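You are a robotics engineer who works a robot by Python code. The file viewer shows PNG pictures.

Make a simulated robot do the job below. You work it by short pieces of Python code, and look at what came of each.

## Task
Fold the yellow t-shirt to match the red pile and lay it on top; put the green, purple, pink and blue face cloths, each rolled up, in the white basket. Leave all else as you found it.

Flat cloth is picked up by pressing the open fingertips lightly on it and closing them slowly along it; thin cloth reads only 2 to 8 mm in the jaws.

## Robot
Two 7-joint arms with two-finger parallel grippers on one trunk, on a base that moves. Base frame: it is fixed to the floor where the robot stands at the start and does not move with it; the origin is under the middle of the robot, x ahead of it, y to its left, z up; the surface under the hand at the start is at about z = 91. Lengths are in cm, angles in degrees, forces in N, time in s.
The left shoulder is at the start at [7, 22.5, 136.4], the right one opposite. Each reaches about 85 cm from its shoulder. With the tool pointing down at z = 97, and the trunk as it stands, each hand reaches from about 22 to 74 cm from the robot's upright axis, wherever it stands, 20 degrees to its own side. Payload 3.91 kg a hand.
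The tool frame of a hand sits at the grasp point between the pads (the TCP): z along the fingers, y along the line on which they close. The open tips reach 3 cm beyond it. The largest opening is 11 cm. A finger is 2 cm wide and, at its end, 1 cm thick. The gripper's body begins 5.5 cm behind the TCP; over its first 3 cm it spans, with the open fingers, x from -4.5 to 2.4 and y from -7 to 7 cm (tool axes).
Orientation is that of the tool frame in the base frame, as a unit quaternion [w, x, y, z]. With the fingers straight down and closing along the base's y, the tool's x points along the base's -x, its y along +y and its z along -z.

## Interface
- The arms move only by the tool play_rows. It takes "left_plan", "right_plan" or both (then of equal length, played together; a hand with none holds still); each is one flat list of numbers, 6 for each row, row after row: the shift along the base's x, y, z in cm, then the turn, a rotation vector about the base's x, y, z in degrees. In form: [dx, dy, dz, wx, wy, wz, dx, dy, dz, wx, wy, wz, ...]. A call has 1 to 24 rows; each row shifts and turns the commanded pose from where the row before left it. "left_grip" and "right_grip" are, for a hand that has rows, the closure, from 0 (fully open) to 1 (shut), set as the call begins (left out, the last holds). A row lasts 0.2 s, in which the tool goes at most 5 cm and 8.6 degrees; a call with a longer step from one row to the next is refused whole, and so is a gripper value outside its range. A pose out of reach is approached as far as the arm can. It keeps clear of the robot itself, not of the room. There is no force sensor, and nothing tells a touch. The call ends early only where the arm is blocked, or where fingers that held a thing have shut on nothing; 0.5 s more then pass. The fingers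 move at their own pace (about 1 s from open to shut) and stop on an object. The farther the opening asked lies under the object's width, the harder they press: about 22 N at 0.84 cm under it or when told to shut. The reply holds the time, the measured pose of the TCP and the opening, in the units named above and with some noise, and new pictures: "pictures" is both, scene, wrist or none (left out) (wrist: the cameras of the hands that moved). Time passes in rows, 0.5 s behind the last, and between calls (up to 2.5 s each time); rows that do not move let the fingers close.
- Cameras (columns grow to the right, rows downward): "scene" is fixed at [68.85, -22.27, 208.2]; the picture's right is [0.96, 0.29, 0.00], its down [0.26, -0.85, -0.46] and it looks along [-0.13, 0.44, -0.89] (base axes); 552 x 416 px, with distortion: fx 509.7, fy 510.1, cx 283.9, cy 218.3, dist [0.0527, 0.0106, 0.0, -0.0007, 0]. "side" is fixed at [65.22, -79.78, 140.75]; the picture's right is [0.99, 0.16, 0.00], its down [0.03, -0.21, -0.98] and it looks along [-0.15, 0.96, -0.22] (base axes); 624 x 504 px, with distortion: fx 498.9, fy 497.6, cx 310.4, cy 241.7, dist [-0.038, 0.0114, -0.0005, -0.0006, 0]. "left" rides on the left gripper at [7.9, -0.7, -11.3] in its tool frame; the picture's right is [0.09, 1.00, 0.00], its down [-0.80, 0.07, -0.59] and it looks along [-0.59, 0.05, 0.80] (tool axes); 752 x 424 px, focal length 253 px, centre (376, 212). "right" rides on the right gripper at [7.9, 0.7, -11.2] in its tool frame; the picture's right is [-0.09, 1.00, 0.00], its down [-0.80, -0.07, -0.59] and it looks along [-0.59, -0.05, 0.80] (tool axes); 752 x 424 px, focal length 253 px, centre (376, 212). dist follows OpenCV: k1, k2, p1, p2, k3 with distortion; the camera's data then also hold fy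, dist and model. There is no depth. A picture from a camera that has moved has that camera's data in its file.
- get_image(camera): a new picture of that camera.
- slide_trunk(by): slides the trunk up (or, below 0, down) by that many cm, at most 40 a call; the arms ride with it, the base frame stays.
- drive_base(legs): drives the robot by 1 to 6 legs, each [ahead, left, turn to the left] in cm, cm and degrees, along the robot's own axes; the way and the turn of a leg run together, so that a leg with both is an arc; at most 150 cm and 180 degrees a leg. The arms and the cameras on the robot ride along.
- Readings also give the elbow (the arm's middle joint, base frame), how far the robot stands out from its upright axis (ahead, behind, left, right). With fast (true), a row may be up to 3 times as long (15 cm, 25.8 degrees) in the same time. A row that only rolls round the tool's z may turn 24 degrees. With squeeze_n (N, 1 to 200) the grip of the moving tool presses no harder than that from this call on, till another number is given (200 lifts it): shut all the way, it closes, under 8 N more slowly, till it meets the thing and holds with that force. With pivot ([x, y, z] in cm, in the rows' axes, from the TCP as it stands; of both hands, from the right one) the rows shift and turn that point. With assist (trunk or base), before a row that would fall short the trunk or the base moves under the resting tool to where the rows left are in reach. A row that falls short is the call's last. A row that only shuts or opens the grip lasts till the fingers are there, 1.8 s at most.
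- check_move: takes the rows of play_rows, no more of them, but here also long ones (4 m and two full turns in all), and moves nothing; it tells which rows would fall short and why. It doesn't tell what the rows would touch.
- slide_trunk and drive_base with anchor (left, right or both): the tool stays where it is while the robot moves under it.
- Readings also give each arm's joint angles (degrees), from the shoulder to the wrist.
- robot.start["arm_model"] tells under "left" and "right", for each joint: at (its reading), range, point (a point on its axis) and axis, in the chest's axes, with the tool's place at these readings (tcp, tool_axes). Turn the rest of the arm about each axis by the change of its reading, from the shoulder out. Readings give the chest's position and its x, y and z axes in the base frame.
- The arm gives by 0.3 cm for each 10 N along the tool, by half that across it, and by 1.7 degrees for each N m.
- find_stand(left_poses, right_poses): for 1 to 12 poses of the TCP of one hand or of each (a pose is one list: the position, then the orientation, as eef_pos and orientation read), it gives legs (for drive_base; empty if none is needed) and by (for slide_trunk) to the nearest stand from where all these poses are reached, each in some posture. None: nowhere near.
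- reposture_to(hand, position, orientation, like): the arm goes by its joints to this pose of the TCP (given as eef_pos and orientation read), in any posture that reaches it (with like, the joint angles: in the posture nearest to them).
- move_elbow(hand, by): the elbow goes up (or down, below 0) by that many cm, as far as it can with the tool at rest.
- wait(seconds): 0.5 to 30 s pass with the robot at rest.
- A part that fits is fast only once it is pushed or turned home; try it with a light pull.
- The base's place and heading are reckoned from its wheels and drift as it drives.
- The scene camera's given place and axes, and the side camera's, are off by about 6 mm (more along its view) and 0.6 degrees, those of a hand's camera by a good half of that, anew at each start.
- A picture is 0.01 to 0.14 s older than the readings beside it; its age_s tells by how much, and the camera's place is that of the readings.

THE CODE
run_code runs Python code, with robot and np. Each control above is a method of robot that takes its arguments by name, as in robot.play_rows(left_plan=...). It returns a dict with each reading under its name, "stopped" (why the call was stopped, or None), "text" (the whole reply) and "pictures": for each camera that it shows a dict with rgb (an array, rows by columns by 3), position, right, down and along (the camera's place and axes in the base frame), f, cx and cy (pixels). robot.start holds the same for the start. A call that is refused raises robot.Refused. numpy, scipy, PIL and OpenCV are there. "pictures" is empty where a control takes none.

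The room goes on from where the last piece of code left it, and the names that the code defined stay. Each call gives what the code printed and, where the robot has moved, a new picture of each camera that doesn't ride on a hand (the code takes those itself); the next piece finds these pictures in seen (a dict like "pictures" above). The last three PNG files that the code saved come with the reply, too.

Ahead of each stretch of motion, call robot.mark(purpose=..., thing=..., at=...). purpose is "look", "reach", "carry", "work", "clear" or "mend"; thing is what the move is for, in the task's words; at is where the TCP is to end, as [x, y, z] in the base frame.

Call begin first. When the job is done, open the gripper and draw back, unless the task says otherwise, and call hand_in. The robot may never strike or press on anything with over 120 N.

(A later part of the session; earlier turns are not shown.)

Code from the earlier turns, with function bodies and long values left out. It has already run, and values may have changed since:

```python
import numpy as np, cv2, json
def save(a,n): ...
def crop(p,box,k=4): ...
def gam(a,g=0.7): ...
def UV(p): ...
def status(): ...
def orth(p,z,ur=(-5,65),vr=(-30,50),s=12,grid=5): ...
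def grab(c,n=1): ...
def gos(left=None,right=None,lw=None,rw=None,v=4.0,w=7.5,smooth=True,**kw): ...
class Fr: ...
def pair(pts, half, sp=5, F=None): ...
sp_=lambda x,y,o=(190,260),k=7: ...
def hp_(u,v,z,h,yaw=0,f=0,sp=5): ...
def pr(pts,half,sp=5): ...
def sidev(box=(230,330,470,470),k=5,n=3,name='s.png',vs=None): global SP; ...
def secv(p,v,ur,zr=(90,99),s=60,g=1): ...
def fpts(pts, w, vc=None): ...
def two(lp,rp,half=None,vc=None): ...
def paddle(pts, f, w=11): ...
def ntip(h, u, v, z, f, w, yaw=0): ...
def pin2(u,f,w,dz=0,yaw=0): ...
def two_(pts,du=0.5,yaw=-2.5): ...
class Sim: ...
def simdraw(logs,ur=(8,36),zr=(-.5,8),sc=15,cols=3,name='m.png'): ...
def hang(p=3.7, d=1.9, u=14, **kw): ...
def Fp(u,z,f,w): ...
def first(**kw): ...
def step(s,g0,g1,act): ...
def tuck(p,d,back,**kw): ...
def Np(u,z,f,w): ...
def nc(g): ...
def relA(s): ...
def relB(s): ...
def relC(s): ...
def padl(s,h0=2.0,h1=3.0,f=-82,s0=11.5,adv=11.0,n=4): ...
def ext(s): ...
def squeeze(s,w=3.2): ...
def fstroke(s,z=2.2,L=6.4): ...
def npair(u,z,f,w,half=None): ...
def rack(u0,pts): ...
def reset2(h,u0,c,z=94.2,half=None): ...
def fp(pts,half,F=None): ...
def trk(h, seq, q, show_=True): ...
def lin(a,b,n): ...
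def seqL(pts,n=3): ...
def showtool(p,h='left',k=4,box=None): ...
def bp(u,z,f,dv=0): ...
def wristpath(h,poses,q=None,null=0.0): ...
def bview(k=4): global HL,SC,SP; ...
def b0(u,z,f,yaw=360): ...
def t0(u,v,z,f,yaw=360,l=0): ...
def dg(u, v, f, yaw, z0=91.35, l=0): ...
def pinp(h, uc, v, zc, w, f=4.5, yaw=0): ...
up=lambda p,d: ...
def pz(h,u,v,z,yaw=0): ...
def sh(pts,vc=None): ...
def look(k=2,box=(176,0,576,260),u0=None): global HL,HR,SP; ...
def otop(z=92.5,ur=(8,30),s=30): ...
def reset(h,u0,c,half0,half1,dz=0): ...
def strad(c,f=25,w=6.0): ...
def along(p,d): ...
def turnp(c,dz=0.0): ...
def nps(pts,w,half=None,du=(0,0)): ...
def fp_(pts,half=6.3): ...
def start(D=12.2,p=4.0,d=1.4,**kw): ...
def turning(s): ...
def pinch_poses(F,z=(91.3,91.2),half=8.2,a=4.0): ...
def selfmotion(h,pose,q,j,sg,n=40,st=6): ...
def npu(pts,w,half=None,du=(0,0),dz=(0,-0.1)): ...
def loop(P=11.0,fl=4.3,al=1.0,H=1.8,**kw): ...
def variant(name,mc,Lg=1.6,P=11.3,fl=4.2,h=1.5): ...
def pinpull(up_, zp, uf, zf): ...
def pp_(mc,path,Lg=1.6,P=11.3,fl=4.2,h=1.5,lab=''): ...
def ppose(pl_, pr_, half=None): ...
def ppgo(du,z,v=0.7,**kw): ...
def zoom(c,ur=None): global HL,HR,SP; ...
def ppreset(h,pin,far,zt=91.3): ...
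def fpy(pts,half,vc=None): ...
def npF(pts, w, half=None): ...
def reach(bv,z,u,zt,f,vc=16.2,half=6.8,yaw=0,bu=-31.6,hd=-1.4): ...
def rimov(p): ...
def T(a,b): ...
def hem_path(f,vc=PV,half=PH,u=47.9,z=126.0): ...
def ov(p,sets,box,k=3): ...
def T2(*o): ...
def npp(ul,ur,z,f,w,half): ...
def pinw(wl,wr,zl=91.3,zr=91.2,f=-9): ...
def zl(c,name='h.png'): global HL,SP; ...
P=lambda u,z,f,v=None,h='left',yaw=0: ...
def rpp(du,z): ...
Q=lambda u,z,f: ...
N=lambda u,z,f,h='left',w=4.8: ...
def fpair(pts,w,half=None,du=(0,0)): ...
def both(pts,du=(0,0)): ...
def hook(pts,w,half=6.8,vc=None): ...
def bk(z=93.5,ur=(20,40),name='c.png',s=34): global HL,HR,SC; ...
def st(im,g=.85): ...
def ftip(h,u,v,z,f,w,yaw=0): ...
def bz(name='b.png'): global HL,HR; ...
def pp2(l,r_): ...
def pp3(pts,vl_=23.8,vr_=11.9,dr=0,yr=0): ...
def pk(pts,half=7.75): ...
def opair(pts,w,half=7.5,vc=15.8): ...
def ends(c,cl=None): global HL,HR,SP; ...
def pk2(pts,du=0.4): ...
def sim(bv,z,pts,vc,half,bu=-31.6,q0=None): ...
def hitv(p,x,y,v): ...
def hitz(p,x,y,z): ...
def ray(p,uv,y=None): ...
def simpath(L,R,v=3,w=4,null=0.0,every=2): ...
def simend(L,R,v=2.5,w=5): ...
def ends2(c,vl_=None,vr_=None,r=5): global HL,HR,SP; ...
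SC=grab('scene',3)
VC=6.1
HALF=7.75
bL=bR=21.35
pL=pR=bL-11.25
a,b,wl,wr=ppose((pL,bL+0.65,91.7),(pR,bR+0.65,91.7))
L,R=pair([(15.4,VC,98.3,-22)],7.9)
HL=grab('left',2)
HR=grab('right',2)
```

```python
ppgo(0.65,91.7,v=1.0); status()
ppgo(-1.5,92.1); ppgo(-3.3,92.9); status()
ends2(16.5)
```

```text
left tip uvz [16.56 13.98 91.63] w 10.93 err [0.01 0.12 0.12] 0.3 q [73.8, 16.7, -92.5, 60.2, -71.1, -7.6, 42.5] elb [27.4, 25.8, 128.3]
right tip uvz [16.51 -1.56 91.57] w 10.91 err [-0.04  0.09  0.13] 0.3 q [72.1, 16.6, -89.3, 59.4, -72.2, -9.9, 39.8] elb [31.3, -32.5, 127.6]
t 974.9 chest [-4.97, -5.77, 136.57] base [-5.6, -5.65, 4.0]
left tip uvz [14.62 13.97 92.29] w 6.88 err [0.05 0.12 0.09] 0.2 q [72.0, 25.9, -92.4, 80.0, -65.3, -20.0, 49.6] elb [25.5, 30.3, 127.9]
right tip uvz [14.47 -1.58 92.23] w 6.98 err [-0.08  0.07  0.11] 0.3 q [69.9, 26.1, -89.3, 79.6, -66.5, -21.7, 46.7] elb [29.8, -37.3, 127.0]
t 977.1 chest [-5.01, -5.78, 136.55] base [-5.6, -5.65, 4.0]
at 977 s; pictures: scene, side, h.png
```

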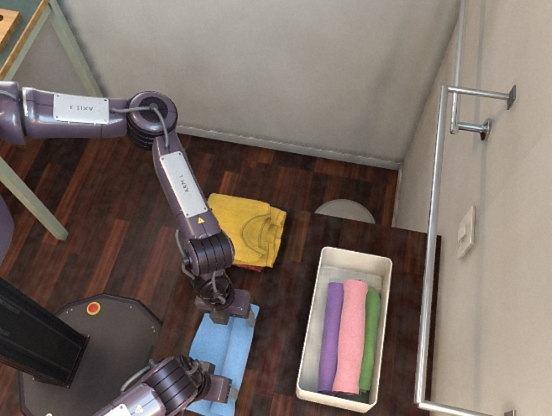

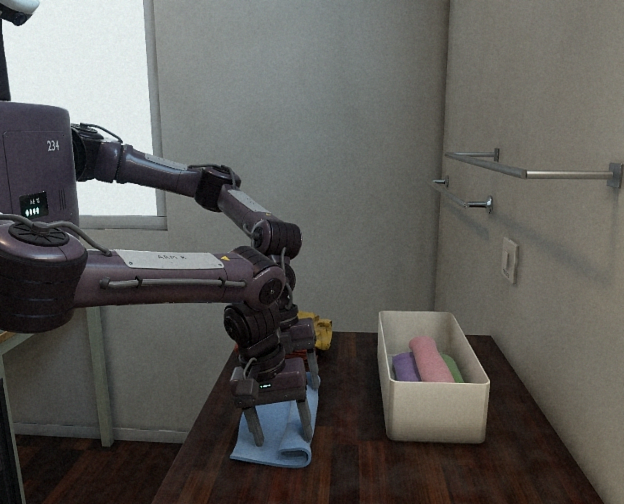

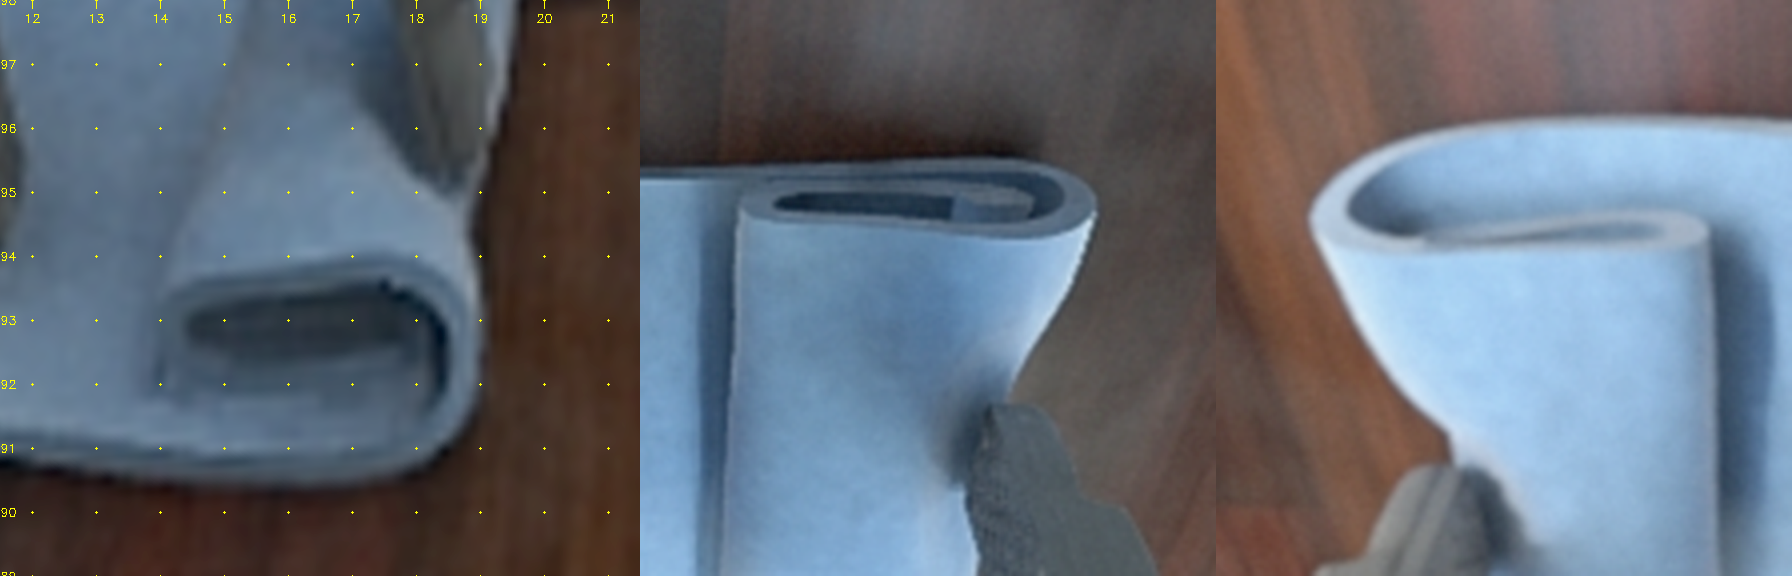

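```python
ppgo(-5,93.3); status()
ends2(15.5)
```

```text
left tip uvz [13.74 13.96 92.55] w 5.47 err [0.05 0.11 0.1 ] 0.4 q [71.0, 29.6, -93.6, 88.4, -61.0, -27.8, 51.5] elb [24.4, 32.0, 127.6]
right tip uvz [13.61 -1.54 92.52] w 5.54 err [-0.09  0.1   0.14] 0.3 q [68.6, 30.4, -90.5, 88.6, -61.4, -29.5, 48.3] elb [28.9, -39.4, 126.7]
t 978.3 chest [-5.05, -5.75, 136.55] base [-5.6, -5.65, 4.0]
at 978 s; pictures: scene, side, h.png
```

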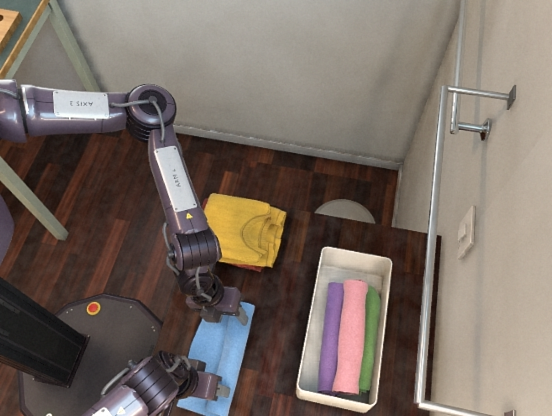

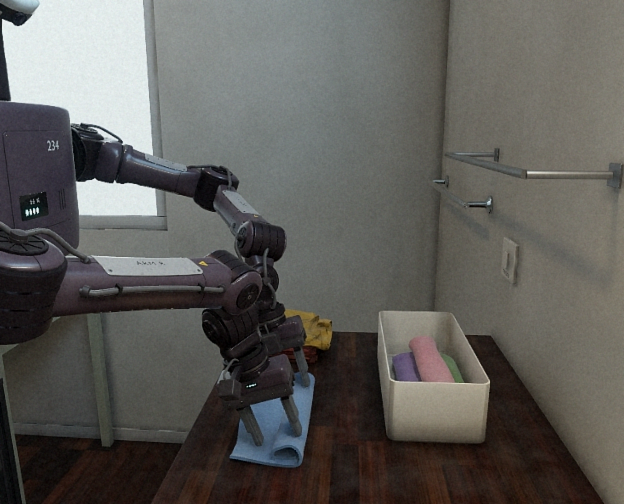

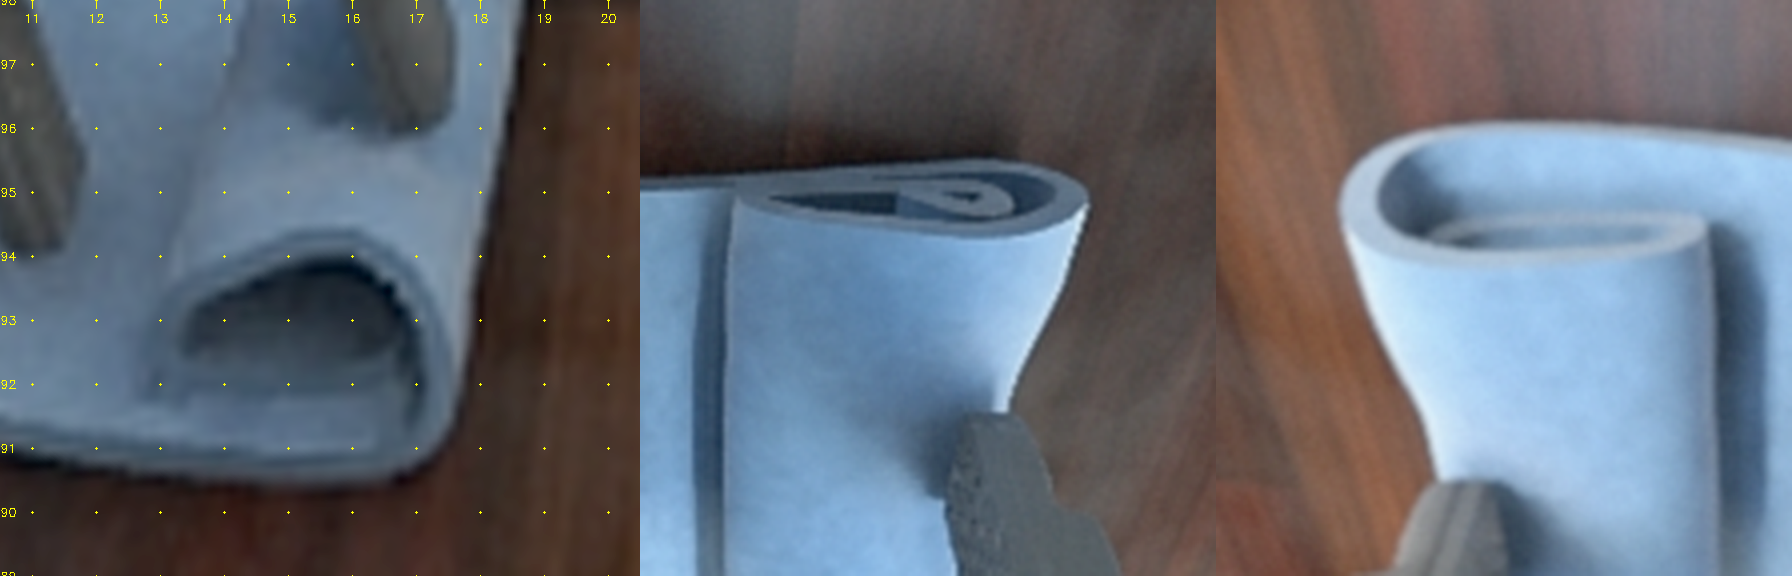

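```python
ppgo(-6.6,93.6); status()
ends2(14.5)
save(np.hstack([gam(orth(HL,92.4,(3,21),(4,21),34,2),.8),gam(orth(HR,92.4,(3,21),(-9,8),34,2),.8)]),'a.png')
```

```text
left tip uvz [12.92 13.99 92.79] w 4.1 err [0.03 0.14 0.12] 0.3 q [70.6, 33.5, -97.6, 97.3, -52.8, -38.2, 51.8] elb [23.3, 33.7, 127.6]
right tip uvz [12.77 -1.57 92.71] w 4.09 err [-0.1   0.06  0.11] 0.4 q [67.9, 34.8, -94.8, 97.7, -52.0, -39.2, 47.7] elb [27.8, -41.5, 126.7]
t 979.5 chest [-5.07, -5.77, 136.49] base [-5.6, -5.65, 4.0]
at 980 s; pictures: scene, side, h.png, a.png
```

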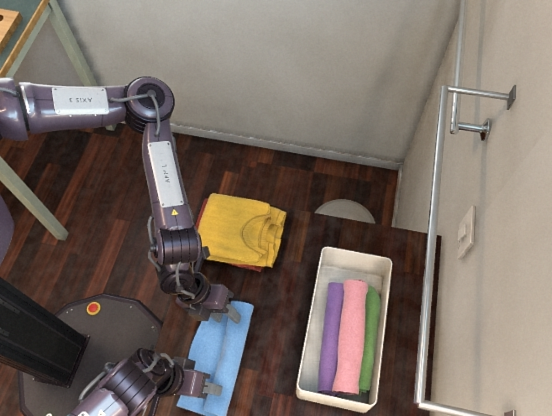

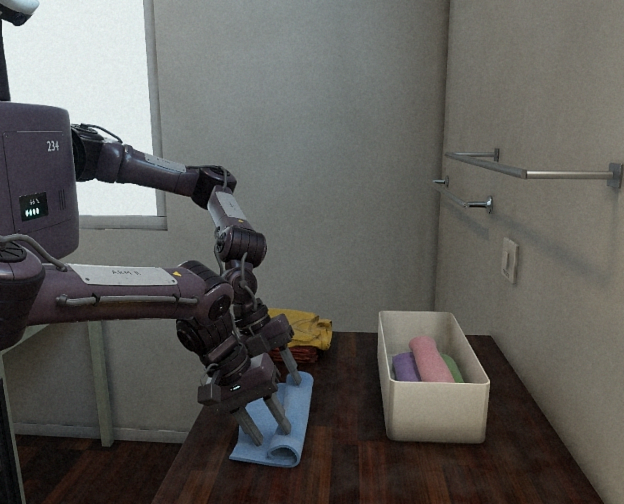

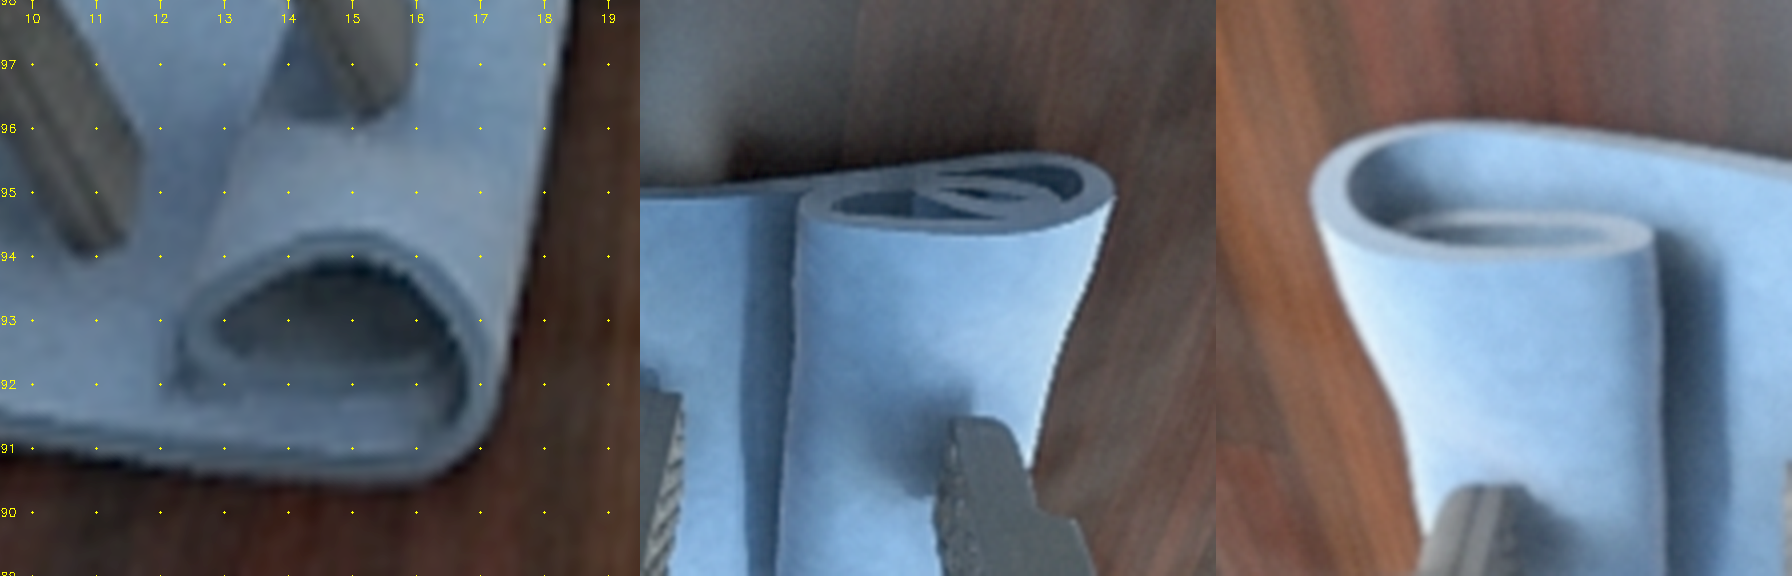

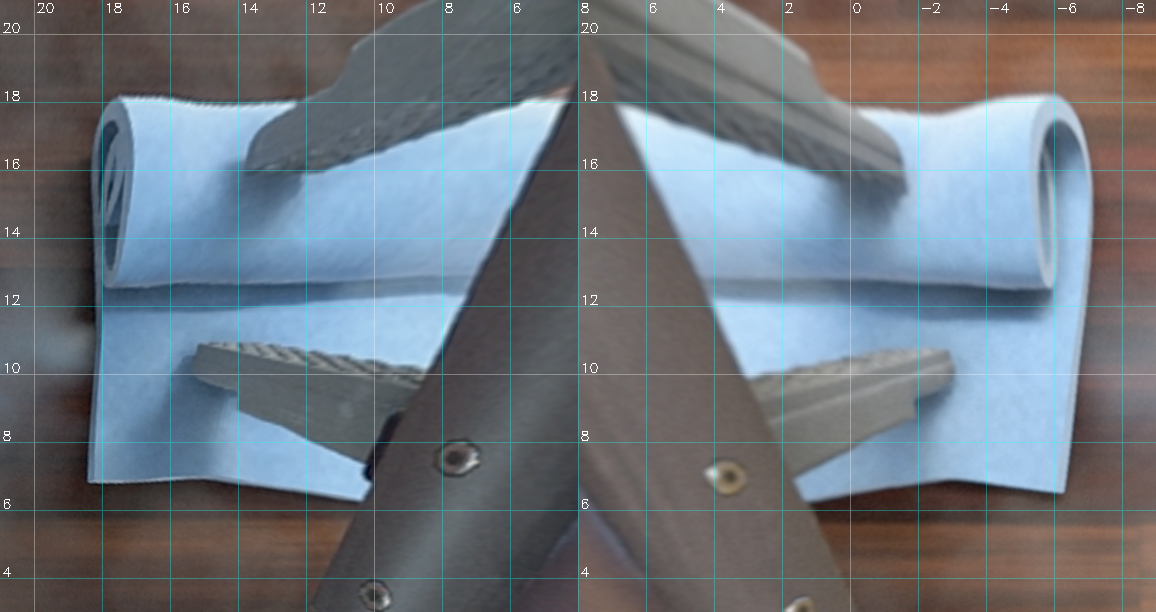

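```python
bL=bR=17.45; pL=pR=7.0
a,b,wl,wr=ppose((pL,bL+0.7,91.7),(pR,bR+0.7,91.7)); print(wl,wr)
gos(left=[P(12.8,94.6,-26),P(12.9,96.6,-15)],v=1.5,w=6)
gos(left=[up(a,4.4),up(a,2.2),a],lw=wl,v=1.2,w=6); status()
ends2(14.5)
```

```text
10.157172580900593 10.159077022764919
left tip uvz [13.23 13.96 91.63] w 10.19 err [0.15 0.11 0.12] 0.2 q [75.1, 21.3, -96.3, 72.1, -69.4, -8.2, 49.7] elb [26.8, 28.1, 128.9]
right tip uvz [12.78 -1.57 92.72] w 4.09 err [-0.1   0.06  0.12] 0.3 q [67.9, 34.8, -94.8, 97.8, -51.9, -39.3, 47.7] elb [27.8, -41.5, 126.7]
t 983.2 chest [-5.03, -5.79, 136.49] base [-5.6, -5.65, 4.0]
at 983 s; pictures: scene, side, h.png
```

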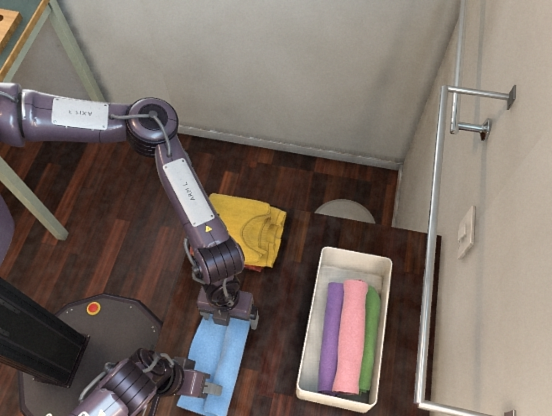

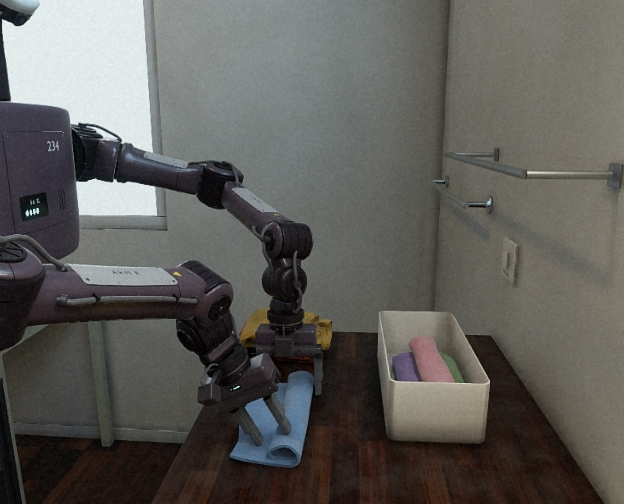

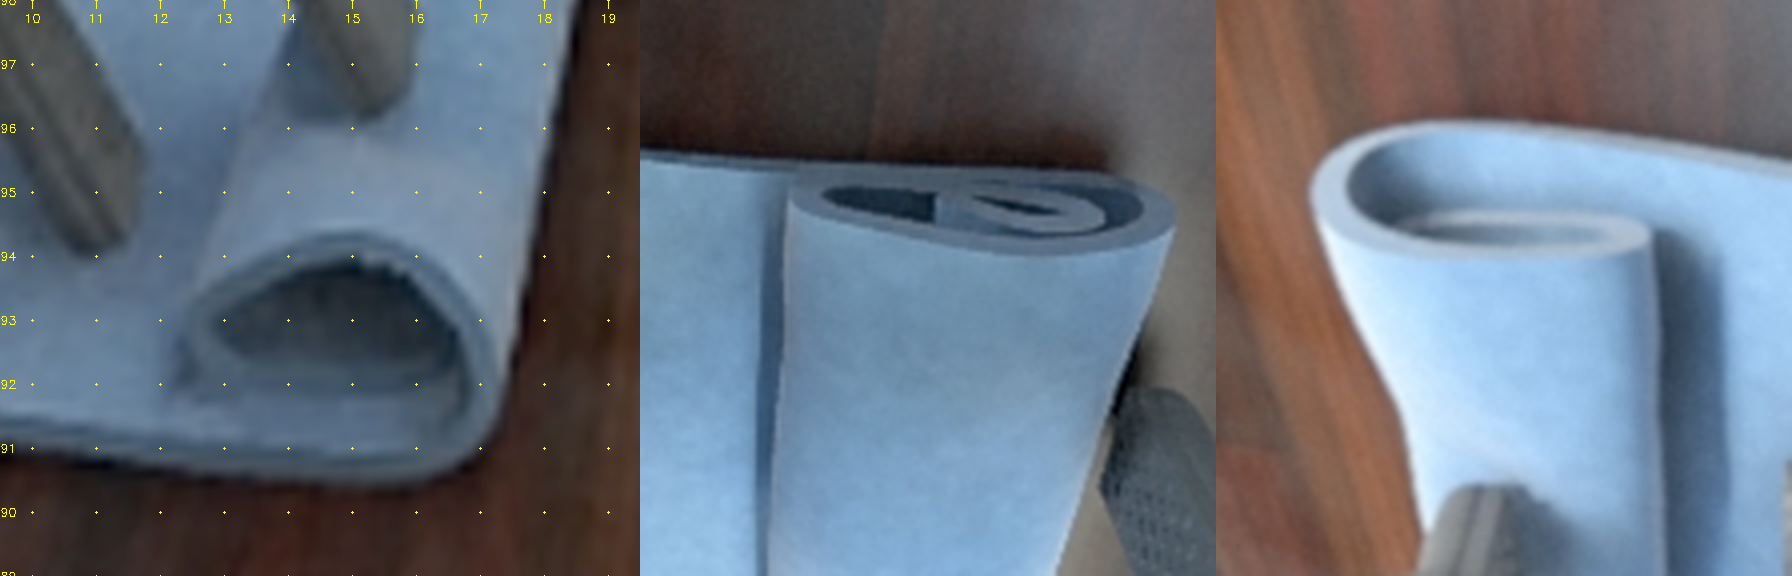

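```python
gos(right=[Q(12.8,94.6,-26),Q(12.9,96.6,-15)],v=1.5,w=6)
gos(right=[up(b,4.4),up(b,2.2),b],rw=wr,v=1.2,w=6); status()
ends2(14.5)
```

```text
left tip uvz [13.2  13.95 91.62] w 10.17 err [0.13 0.09 0.11] 0.4 q [75.1, 21.2, -96.3, 72.0, -69.5, -8.0, 49.6] elb [26.8, 28.0, 129.0]
right tip uvz [13.13 -1.5  91.59] w 10.13 err [0.05 0.15 0.15] 0.1 q [72.9, 21.7, -92.6, 71.8, -70.9, -10.7, 47.1] elb [30.9, -35.1, 128.0]
t 986.9 chest [-5.01, -5.77, 136.51] base [-5.6, -5.65, 4.0]
at 987 s; pictures: scene, side, h.png
```

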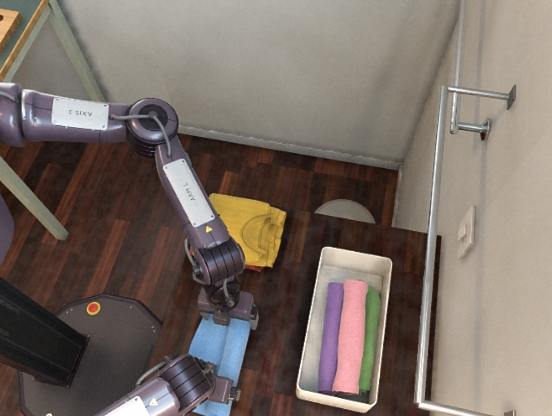

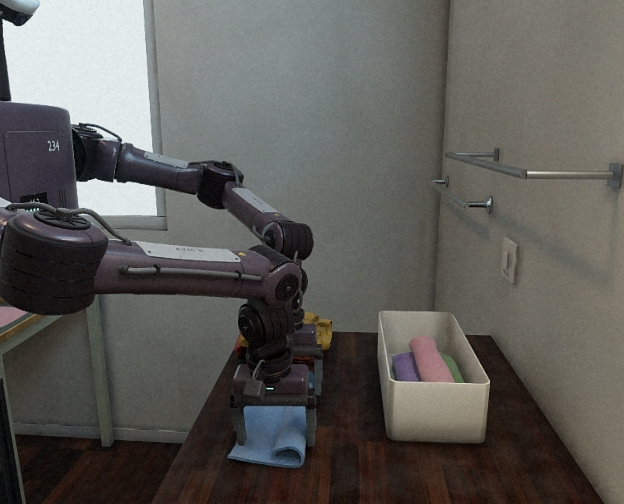

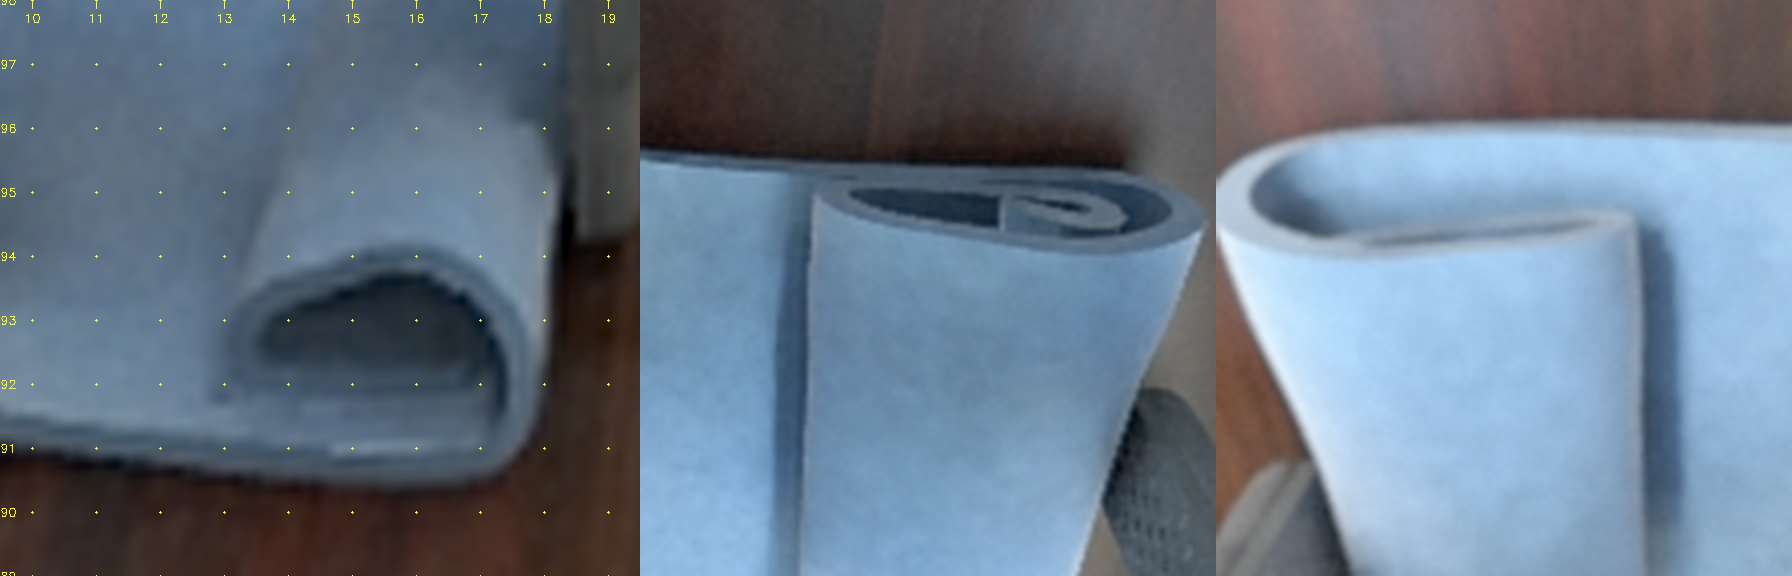

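```python
bL=bR=18.0
ppgo(-1.5,92.1); ppgo(-3.3,92.95); status()
ends2(13)
```

```text
left tip uvz [11.54 13.89 92.35] w 6.88 err [0.21 0.04 0.12] 0.4 q [74.0, 28.6, -96.9, 88.6, -64.0, -21.4, 55.9] elb [25.1, 31.5, 128.8]
right tip uvz [11.35 -1.5  92.26] w 6.77 err [0.02 0.15 0.1 ] 0.3 q [71.3, 29.4, -93.3, 88.6, -65.0, -23.2, 52.7] elb [29.5, -38.9, 127.7]
t 989.5 chest [-5.04, -5.78, 136.5] base [-5.6, -5.65, 4.0]
at 990 s; pictures: scene, side, h.png
```

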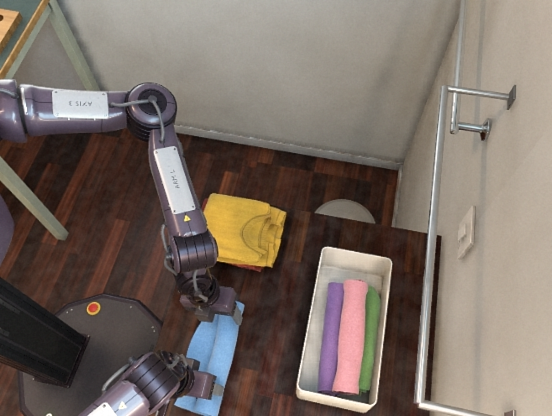

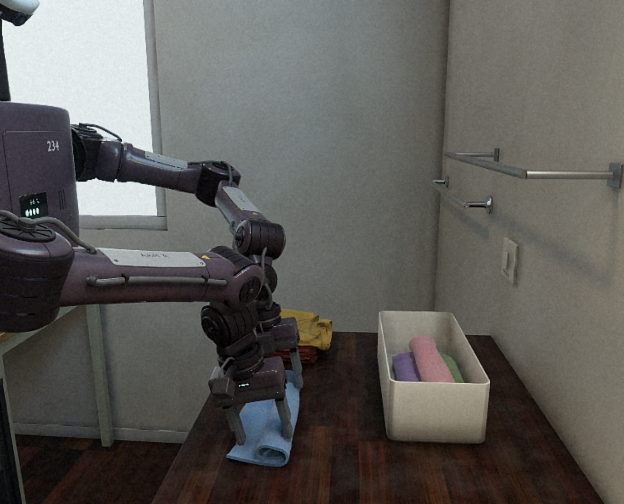

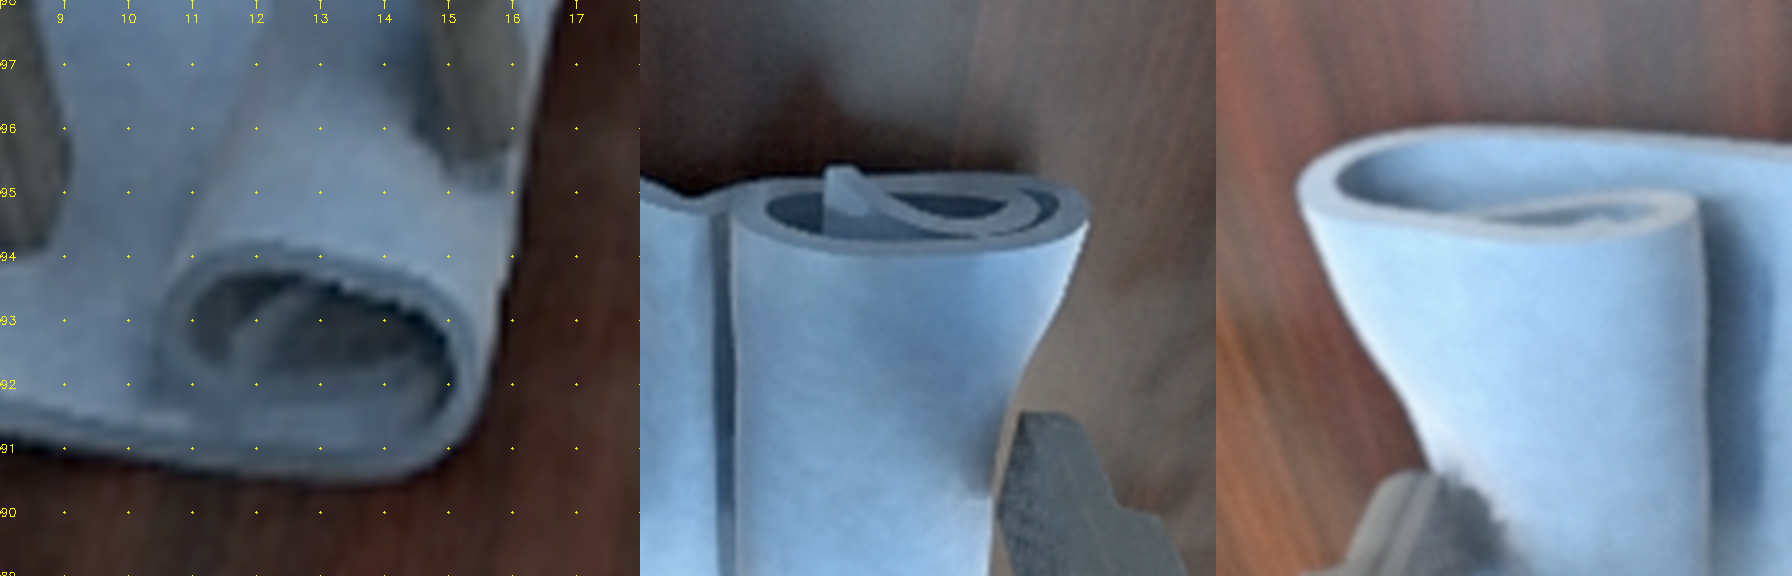

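```python
ppgo(-5,93.4); status()
ends2(12)
save(np.hstack([gam(orth(HL,92.4,(2,20),(4,21),34,2),.8),gam(orth(HR,92.4,(2,20),(-9,8),34,2),.8)]),'a.png')
```

```text
left tip uvz [10.6  13.9  92.61] w 5.26 err [0.13 0.05 0.1 ] 0.4 q [73.0, 32.0, -98.5, 96.9, -59.4, -30.9, 57.6] elb [24.0, 33.1, 128.5]
right tip uvz [10.51 -1.51 92.57] w 5.31 err [0.04 0.14 0.13] 0.2 q [70.1, 33.2, -95.0, 97.1, -59.7, -32.5, 53.7] elb [28.5, -40.8, 127.4]
t 990.6 chest [-5.07, -5.77, 136.5] base [-5.6, -5.65, 4.0]
at 991 s; pictures: scene, side, h.png, a.png
```

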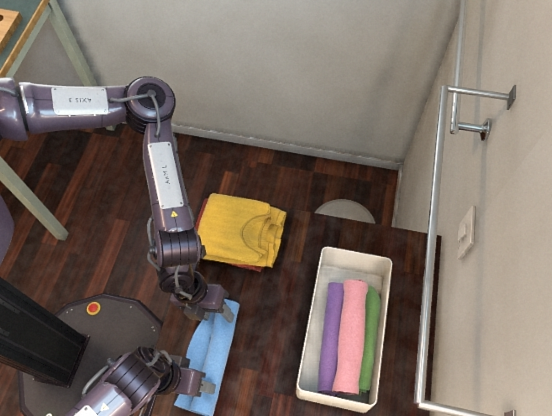

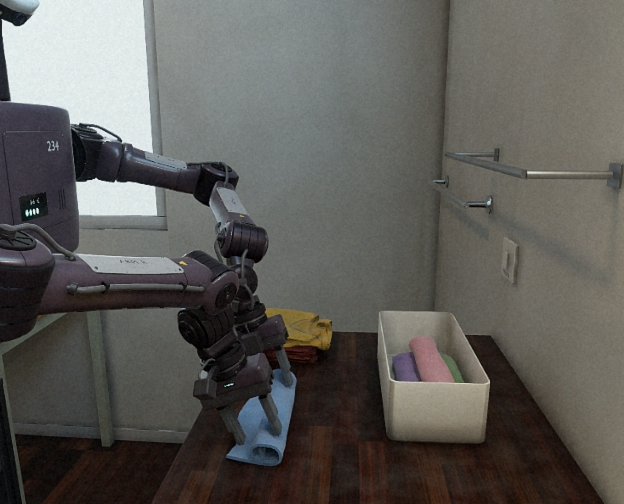

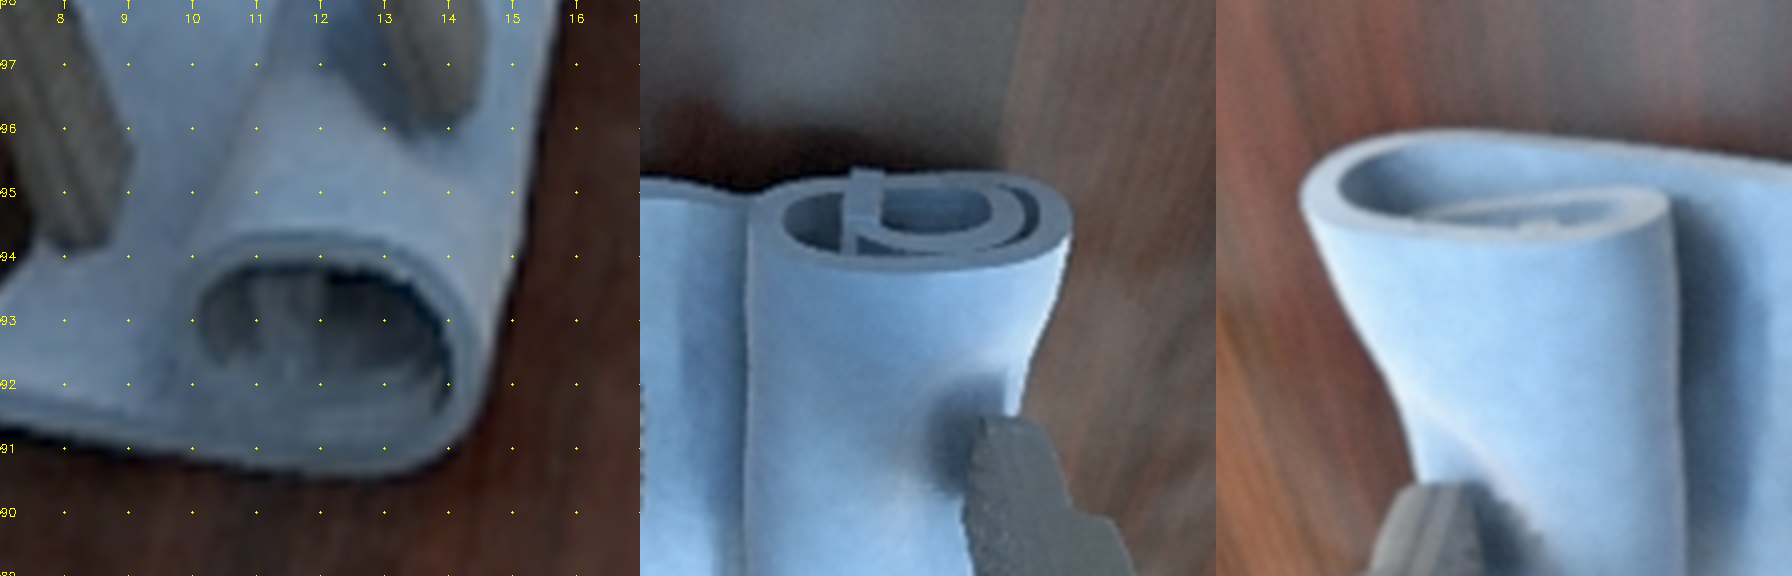

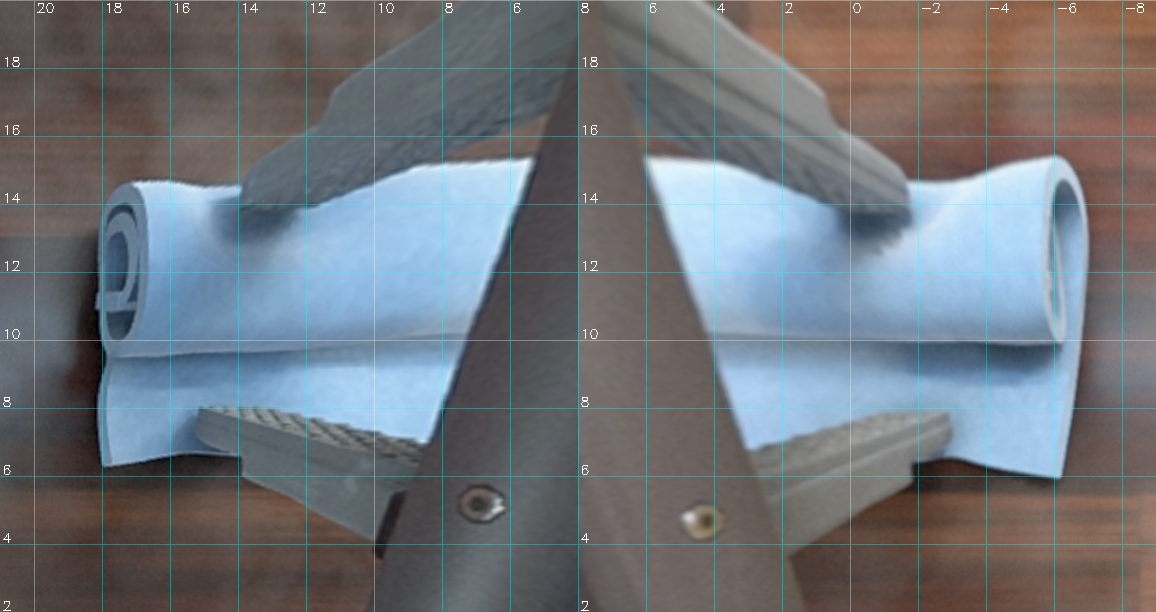

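```python
ppgo(-6.6,93.7); status()
ends2(11.3)
save(np.hstack([gam(orth(HL,92.4,(2,20),(4,21),34,2),.8),gam(orth(HR,92.4,(2,20),(-9,8),34,2),.8)]),'a.png')
```

```text
left tip uvz [ 9.77 13.94 92.82] w 3.87 err [0.13 0.09 0.09] 0.5 q [71.6, 35.3, -101.9, 104.5, -50.9, -43.2, 55.9] elb [22.8, 34.5, 128.1]
right tip uvz [ 9.69 -1.49 92.8 ] w 4.0 err [0.04 0.15 0.13] 0.3 q [69.3, 36.9, -99.9, 105.1, -48.8, -44.2, 51.2] elb [27.5, -42.5, 127.3]
t 991.7 chest [-5.1, -5.77, 136.53] base [-5.6, -5.65, 4.0]
at 992 s; pictures: scene, side, h.png, a.png
```

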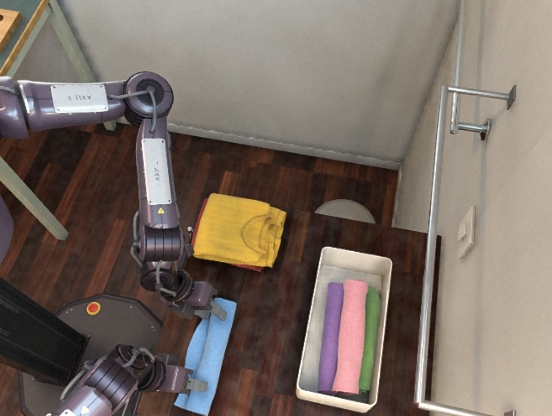

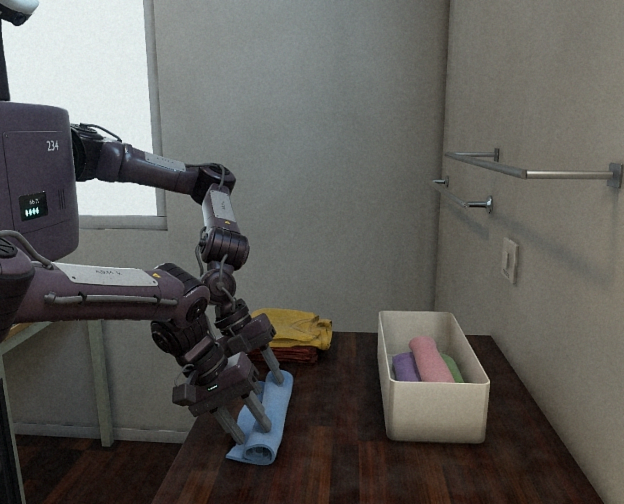

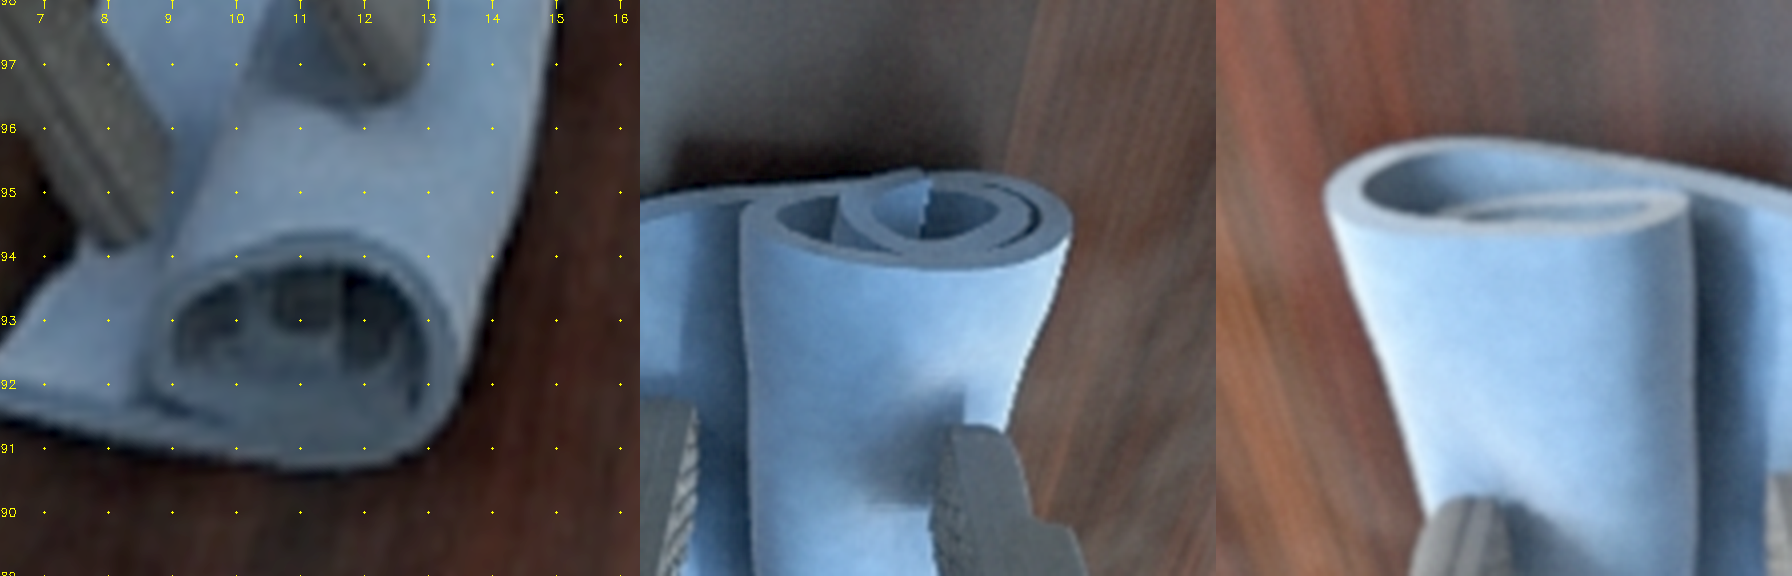

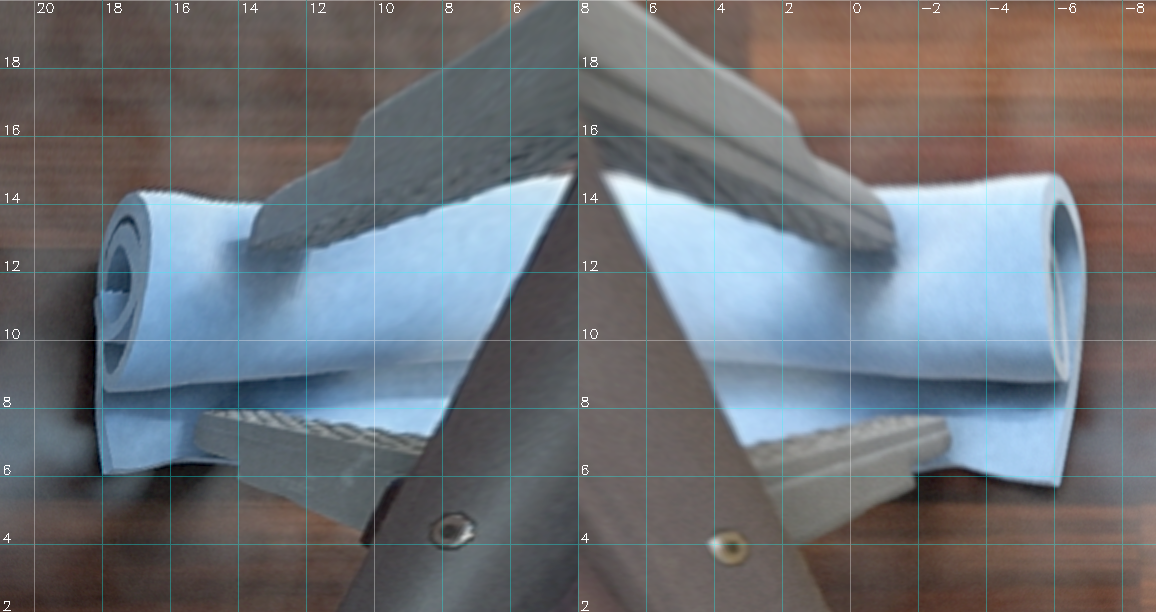

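```python
c=11.25
s_=strad(c,22,7.0); print(s_)
a=P(*s_); b=Q(s_[0],s_[1]-.05,22)
print(simend([P(9.7,94.7,-26),P(10.6,97.2,-6),along(a,-3.8),a],[Q(9.7,94.7,-26),Q(10.6,97.2,-6),along(b,-3.8),b]))
print(UV(along(a,-3.8)[0]))
```

```text
(np.float64(11.2038317899953), np.float64(92.8857296703716), 22)
Traceback (most recent call last):
  File "code410", line 4, in <module>
    print(simend([P(9.7,94.7,-26),P(10.6,97.2,-6),along(a,-3.8),a],[Q(9.7,94.7,-26),Q(10.6,97.2,-6),along(b,-3.8),b]))
                                                  ~~~~~^^^^^^^^
  File "code169", line 5, in along
    def along(p,d): return (p[0]+d*np.sin(np.radians(p[2])),p[1]+d*np.cos(np.radians(p[2])),p[2])
                                                     ~^^^
IndexError: tuple index out of range
at 992 s; pictures: none, as the robot has not moved
```

```python
h_=along(s_,3.8)
print(simend([P(9.7,94.7,-26),P(10.8,97.2,-6),P(*h_),a],[Q(9.7,94.7,-26),Q(10.8,97.2,-6),Q(*h_),b]))
gos(left=[P(9.7,94.7,-26),P(10.3,96.5,-14)],v=1.5,w=6)
gos(left=[P(11.8,97.4,6),P(*h_),a],lw=7.0,v=1.3,w=6.5); status()
ends2(11.3)
```

```text
['l n13 q[81, -2, -121, 34, -80, 37, 37] minelb 128 minJ6 -41', 'r n13 q[81, -3, -122, 32, -80, 39, 35] minelb 128 minJ6 -42']
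left tip uvz [11.26 14.02 92.81] w 7.0 err [ 0.04  0.18 -0.08] 0.2 q [83.3, 0.0, -123.0, 39.9, -76.2, 38.7, 41.6] elb [29.6, 17.5, 132.0]
right tip uvz [ 9.67 -1.53 92.79] w 4.01 err [0.03 0.12 0.12] 0.3 q [69.3, 36.8, -99.8, 105.1, -49.4, -44.5, 51.4] elb [27.5, -42.5, 127.3]
t 996.2 chest [-5.01, -5.81, 136.53] base [-5.6, -5.65, 4.0]
at 996 s; pictures: scene, side, h.png
```

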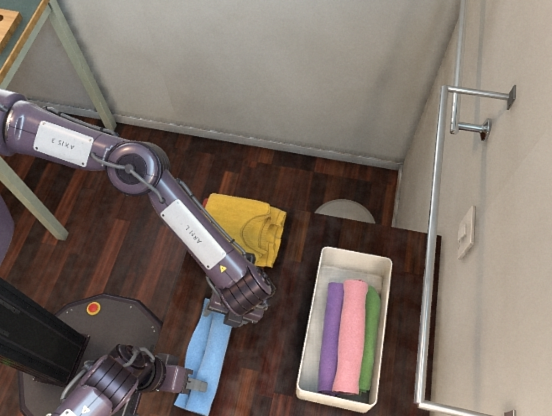

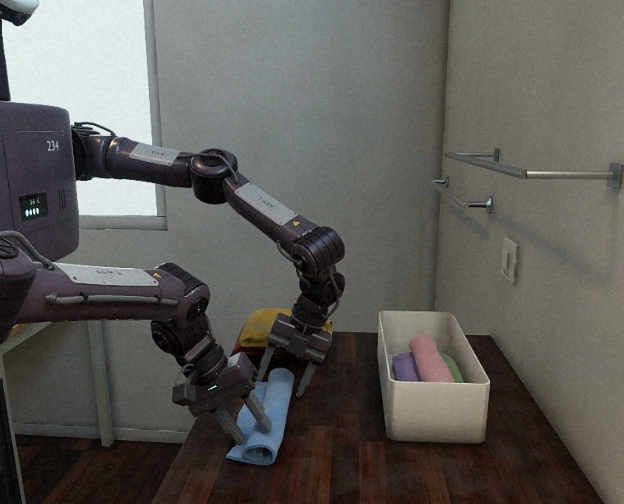

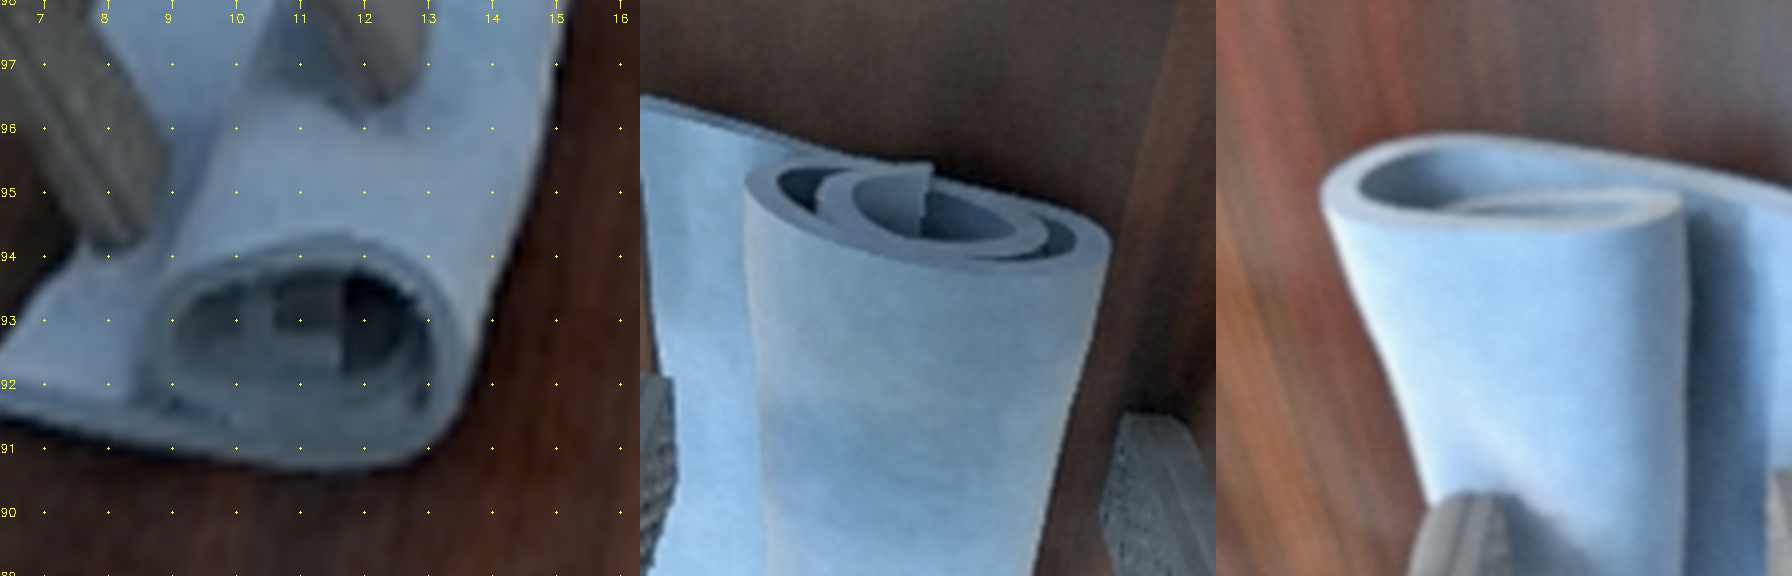

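```python
gos(right=[Q(9.7,94.7,-26),Q(10.3,96.5,-14)],v=1.5,w=6)
gos(right=[Q(11.8,97.4,6),Q(*h_),b],rw=7.0,v=1.3,w=6.5); status()
ends2(11.3)
save(np.hstack([gam(orth(HL,92.6,(2,20),(4,21),34,2),.8),gam(orth(HR,92.6,(2,20),(-9,8),34,2),.8)]),'a.png')
```

```text
left tip uvz [11.34 13.96 92.81] w 7.02 err [ 0.12  0.13 -0.08] 0.1 q [83.4, 0.2, -122.5, 40.3, -76.3, 38.2, 41.7] elb [29.6, 17.6, 132.1]
right tip uvz [11.2  -1.64 92.77] w 6.97 err [-0.01  0.01 -0.07] 0.2 q [83.5, 0.1, -123.2, 40.4, -76.0, 38.6, 41.0] elb [32.5, -24.1, 132.1]
t 1000.6 chest [-4.83, -5.76, 136.57] base [-5.6, -5.65, 4.0]
at 1001 s; pictures: scene, side, h.png, a.png
```

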